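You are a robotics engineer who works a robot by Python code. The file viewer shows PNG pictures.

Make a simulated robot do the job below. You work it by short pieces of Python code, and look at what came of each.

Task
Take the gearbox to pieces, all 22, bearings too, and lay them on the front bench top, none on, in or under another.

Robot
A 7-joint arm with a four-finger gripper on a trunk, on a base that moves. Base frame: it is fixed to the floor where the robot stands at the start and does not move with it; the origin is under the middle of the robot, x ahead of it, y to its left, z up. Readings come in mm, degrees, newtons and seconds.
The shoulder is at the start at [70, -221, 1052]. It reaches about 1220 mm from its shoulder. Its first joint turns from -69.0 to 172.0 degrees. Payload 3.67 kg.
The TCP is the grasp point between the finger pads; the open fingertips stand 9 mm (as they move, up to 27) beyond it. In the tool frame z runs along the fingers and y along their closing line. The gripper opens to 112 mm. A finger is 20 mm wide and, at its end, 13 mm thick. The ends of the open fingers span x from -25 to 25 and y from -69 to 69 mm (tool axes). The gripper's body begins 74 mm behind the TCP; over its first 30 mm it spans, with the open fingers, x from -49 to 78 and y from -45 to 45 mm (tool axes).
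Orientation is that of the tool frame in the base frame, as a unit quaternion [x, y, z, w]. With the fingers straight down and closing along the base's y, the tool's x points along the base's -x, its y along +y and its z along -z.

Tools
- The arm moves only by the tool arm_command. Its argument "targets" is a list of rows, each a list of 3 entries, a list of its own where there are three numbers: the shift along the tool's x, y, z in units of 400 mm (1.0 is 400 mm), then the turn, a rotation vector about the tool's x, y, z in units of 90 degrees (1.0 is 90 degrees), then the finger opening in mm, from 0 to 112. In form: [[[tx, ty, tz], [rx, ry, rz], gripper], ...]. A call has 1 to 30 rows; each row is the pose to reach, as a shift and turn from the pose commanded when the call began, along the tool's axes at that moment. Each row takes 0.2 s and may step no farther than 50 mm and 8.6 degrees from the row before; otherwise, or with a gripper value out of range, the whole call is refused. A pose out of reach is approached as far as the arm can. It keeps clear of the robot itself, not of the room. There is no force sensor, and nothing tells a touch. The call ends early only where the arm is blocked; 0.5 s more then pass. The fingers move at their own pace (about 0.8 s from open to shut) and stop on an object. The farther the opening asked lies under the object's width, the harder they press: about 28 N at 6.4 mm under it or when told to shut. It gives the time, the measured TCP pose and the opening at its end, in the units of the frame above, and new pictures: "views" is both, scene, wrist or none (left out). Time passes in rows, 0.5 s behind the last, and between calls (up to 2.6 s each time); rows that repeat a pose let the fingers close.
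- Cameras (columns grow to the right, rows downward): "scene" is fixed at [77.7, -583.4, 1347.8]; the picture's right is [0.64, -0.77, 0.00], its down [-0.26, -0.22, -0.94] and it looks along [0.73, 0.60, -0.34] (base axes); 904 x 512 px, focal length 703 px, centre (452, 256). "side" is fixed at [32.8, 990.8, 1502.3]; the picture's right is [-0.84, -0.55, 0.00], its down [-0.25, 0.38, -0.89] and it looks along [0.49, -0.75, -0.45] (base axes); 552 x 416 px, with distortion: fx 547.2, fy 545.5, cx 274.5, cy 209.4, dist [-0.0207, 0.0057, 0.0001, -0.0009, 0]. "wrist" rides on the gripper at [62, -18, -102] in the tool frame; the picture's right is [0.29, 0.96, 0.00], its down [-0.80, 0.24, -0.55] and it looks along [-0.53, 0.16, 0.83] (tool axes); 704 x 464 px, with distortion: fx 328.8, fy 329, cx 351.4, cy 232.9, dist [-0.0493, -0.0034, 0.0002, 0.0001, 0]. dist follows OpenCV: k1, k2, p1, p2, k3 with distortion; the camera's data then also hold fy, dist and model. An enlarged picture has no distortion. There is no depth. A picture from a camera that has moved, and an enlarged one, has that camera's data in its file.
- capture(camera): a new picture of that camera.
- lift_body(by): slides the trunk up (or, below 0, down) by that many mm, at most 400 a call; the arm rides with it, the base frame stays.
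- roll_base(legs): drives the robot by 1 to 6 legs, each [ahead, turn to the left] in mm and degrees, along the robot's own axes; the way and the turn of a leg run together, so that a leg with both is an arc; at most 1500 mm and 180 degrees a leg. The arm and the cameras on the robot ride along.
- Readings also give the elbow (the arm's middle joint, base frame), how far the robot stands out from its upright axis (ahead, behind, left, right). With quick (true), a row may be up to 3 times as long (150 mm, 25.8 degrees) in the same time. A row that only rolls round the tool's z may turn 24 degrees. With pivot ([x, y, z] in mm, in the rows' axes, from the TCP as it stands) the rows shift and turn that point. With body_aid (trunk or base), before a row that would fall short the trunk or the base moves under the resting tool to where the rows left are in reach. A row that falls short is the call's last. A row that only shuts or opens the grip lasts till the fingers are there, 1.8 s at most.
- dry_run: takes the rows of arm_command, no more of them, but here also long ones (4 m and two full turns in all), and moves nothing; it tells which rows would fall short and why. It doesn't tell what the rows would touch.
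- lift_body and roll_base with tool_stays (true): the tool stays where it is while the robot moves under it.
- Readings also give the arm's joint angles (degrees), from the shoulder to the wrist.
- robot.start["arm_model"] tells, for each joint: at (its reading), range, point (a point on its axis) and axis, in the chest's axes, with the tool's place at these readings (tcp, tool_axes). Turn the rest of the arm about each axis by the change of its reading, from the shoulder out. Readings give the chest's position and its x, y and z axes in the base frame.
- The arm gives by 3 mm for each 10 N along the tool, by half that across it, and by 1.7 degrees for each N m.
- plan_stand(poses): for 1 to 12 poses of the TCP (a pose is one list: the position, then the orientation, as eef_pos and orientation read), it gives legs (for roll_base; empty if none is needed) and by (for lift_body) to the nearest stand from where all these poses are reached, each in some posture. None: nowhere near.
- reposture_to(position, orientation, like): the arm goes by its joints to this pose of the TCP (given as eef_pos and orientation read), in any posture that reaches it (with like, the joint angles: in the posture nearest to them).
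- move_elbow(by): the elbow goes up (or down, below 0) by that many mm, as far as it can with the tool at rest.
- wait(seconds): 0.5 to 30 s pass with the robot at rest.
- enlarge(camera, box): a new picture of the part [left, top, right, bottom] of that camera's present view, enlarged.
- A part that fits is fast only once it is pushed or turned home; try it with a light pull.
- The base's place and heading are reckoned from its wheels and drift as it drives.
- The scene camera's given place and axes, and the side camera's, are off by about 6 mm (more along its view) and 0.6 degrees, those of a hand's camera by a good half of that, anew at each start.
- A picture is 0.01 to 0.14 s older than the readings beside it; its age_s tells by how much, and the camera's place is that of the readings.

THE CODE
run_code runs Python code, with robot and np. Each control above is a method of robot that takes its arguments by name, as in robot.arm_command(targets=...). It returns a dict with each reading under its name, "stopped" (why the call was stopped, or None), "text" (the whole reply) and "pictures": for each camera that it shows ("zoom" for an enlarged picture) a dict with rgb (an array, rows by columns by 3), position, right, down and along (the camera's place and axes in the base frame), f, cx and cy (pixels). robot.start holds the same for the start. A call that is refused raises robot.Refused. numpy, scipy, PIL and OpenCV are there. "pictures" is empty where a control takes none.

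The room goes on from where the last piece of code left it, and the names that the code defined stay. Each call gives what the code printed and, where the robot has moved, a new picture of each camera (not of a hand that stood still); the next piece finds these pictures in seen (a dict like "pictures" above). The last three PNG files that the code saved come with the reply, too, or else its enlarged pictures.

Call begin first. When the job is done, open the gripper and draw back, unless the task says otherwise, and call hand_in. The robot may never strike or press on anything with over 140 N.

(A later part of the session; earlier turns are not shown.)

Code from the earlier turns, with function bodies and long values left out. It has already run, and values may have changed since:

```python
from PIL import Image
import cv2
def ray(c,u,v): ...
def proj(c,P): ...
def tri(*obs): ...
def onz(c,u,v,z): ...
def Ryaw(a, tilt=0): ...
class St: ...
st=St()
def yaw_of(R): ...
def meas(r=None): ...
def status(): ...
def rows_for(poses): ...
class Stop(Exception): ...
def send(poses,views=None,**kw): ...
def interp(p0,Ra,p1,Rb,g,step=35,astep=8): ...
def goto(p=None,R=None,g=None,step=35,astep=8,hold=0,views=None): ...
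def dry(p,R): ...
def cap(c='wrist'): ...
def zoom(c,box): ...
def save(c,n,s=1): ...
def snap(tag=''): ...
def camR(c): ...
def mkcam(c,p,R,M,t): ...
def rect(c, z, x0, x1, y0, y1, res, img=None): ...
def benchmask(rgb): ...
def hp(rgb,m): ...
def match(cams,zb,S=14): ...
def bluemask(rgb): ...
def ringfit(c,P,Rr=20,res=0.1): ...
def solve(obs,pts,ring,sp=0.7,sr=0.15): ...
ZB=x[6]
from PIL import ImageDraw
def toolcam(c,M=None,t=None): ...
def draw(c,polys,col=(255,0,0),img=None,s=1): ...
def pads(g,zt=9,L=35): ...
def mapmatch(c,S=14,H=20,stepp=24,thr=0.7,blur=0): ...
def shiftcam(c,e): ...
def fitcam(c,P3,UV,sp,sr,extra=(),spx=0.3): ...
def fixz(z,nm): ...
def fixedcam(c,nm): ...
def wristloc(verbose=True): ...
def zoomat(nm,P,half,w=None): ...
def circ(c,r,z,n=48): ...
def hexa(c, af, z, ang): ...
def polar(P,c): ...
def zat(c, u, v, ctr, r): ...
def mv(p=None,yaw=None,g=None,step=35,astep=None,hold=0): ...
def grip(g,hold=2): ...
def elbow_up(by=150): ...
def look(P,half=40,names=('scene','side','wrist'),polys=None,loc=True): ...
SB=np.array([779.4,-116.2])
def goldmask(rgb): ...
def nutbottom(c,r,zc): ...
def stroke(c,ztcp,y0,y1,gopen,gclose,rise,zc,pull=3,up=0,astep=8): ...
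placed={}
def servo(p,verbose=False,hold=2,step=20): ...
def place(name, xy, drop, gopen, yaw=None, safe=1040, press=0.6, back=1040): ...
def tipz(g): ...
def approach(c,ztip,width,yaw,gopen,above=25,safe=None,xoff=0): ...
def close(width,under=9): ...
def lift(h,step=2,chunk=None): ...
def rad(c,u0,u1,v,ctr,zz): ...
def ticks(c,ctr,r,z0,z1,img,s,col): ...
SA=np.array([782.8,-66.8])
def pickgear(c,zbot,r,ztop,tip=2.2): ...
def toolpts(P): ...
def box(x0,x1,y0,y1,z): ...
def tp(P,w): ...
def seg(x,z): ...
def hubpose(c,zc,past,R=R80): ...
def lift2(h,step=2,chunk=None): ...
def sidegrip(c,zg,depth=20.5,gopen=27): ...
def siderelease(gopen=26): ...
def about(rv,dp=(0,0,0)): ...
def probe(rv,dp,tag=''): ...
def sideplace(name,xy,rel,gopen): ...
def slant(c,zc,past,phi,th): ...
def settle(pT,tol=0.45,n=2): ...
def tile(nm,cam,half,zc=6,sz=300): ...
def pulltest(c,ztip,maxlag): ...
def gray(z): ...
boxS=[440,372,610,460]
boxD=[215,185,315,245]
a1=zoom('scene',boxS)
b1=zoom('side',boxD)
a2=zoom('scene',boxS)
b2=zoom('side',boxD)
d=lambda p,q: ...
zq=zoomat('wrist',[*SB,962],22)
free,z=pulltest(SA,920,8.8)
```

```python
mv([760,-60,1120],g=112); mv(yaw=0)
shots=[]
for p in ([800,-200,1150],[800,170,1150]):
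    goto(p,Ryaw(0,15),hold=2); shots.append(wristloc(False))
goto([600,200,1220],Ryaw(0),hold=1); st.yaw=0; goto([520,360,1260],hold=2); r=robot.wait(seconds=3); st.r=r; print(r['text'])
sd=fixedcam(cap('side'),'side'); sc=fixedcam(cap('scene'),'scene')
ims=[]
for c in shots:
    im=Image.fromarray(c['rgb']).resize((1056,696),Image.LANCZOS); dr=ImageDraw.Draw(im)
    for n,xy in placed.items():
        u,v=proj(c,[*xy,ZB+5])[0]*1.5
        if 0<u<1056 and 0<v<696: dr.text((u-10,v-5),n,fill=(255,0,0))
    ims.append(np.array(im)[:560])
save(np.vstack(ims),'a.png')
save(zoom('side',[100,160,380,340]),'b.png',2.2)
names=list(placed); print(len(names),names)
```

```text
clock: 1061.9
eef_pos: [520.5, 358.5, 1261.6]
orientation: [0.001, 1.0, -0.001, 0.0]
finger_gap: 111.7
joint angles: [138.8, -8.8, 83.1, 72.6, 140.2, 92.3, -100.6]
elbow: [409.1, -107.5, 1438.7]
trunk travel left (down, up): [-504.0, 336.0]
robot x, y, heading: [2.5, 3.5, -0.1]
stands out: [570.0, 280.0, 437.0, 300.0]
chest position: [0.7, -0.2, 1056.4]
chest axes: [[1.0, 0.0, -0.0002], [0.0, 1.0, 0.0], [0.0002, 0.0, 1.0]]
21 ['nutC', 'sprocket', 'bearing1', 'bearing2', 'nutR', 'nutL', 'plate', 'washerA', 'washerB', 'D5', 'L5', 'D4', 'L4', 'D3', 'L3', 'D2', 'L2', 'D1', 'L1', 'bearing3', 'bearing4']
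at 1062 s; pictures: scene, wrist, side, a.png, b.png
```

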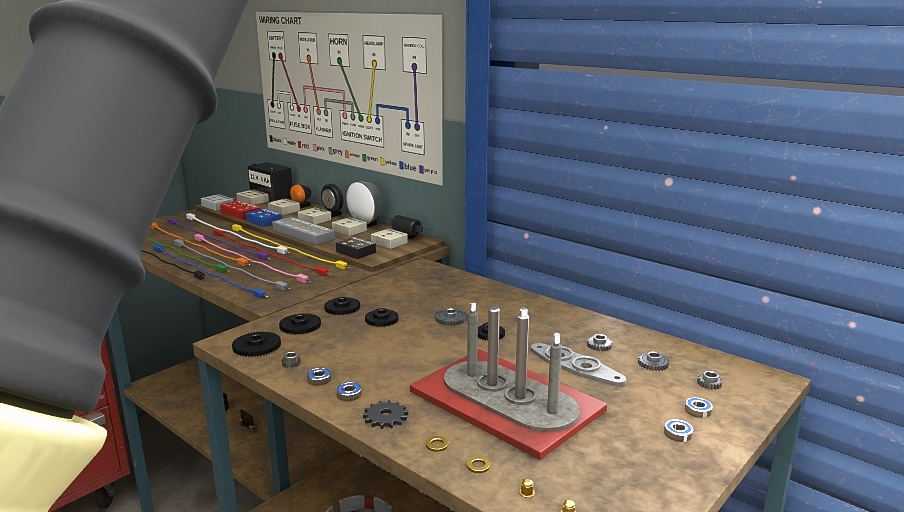

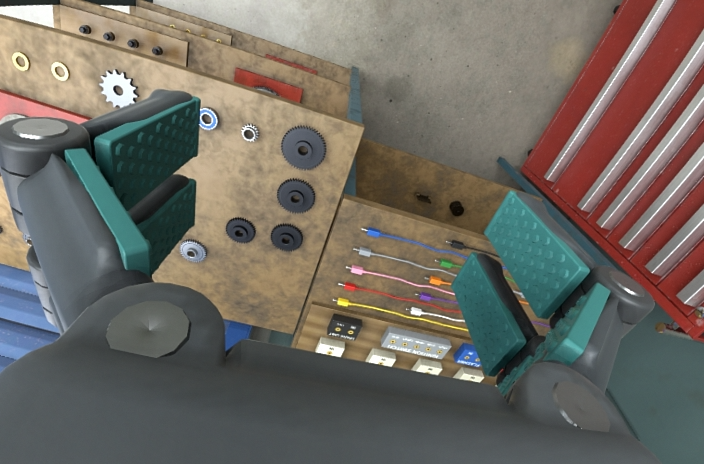

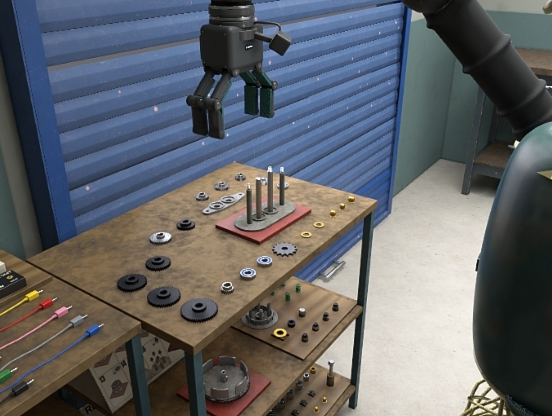

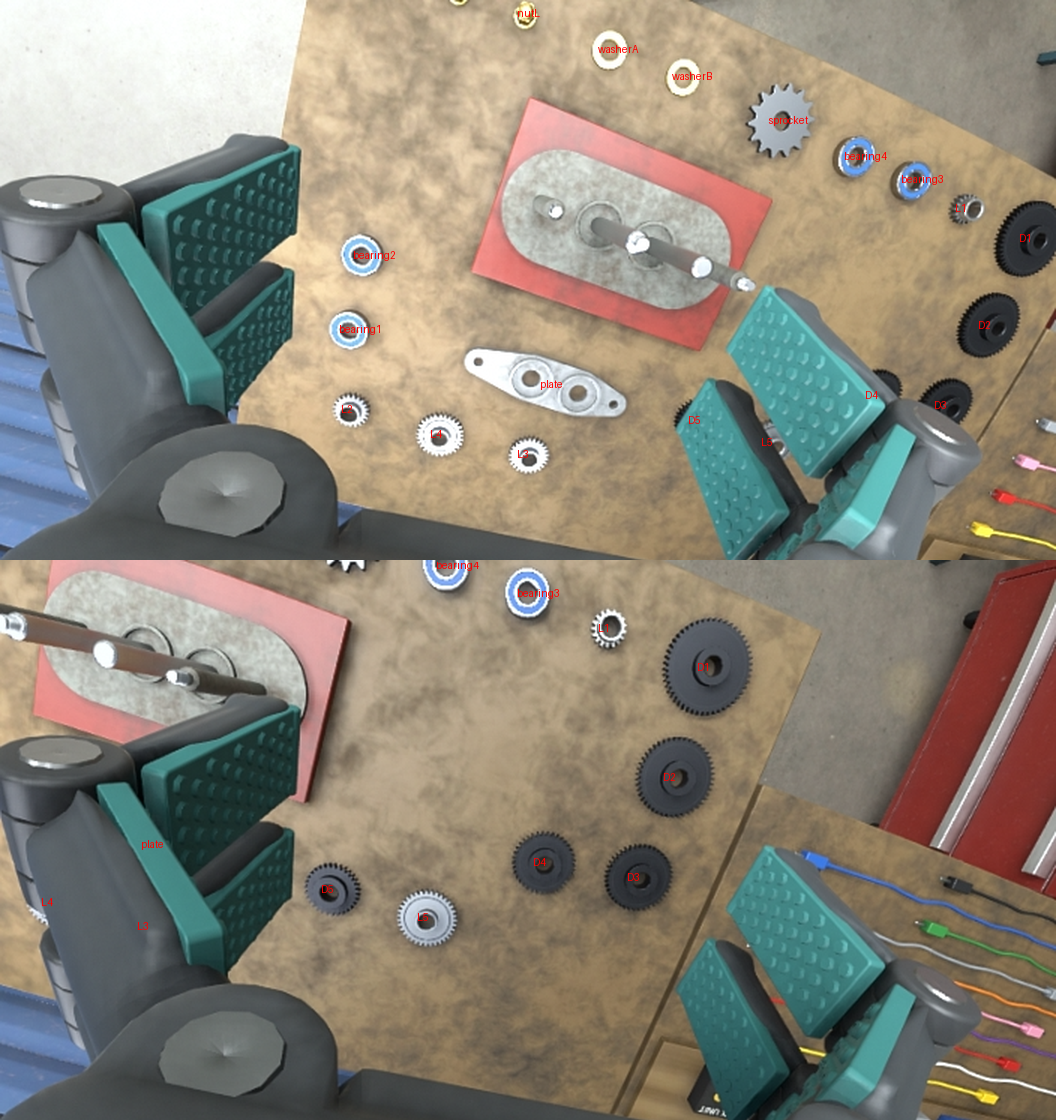

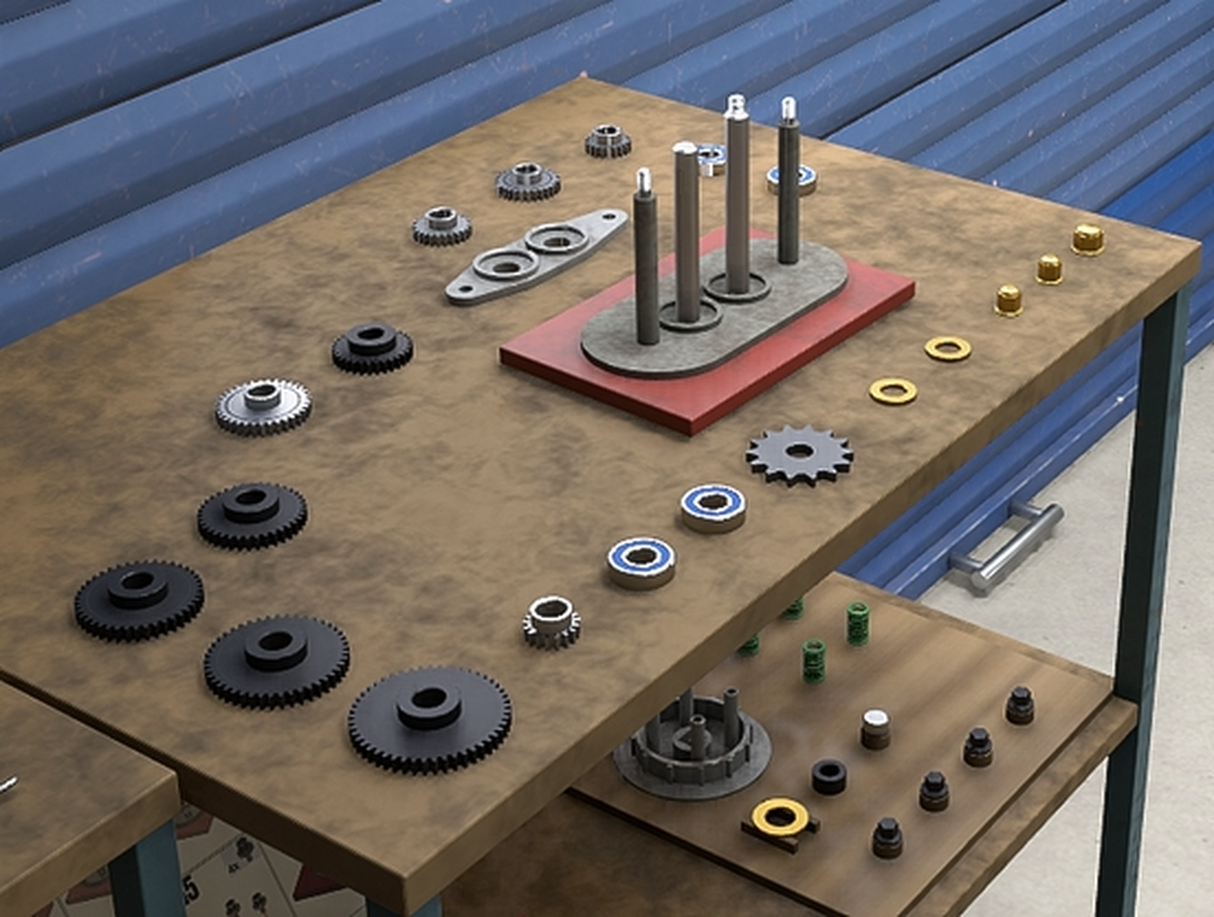

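```python
save(zoom('side',[60,325,190,416]),'a.png',2.2)
save(zoom('side',[170,270,370,416]),'b.png',2.2)
```

```text
at 1062 s; pictures: a.png, b.png
```

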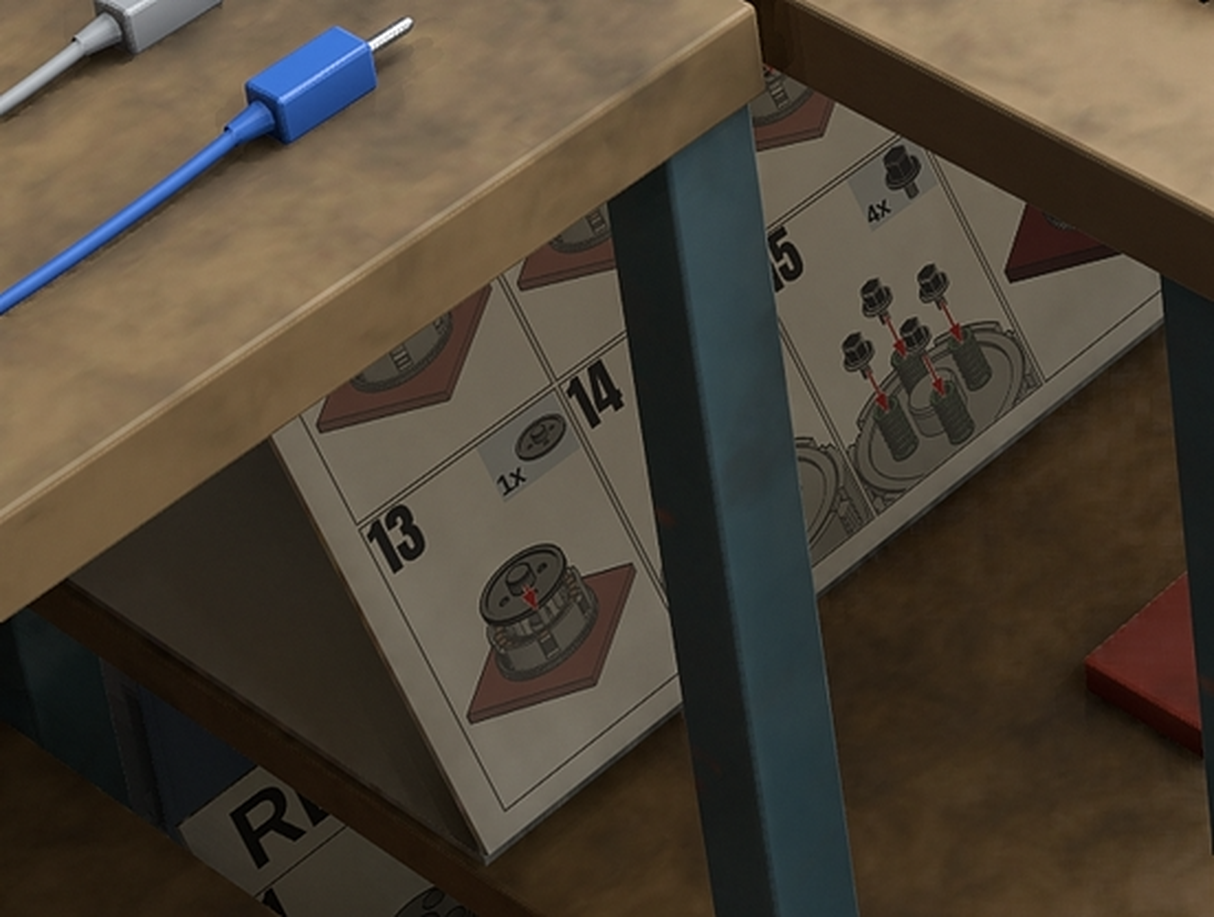

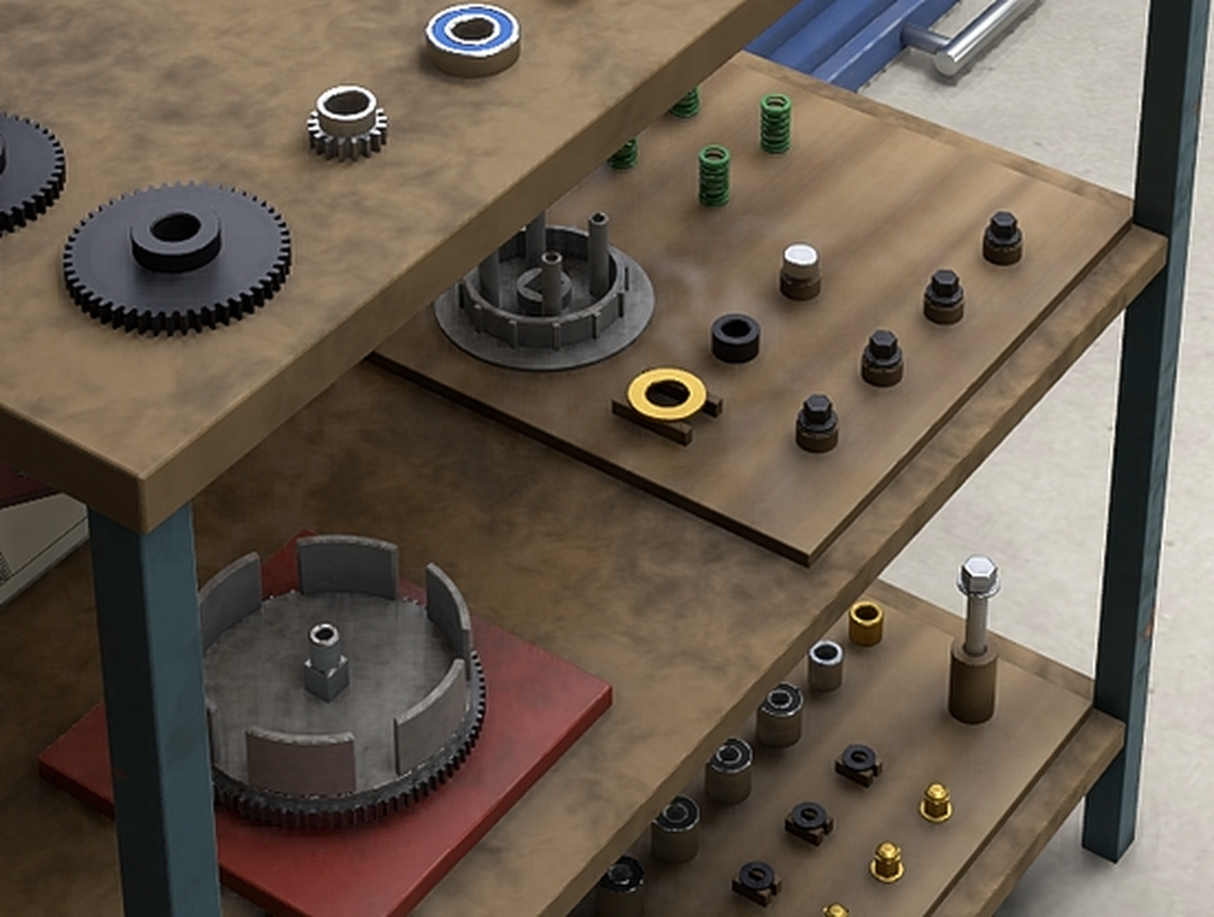

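Request:
hand_in()

```text
Handed in.
```

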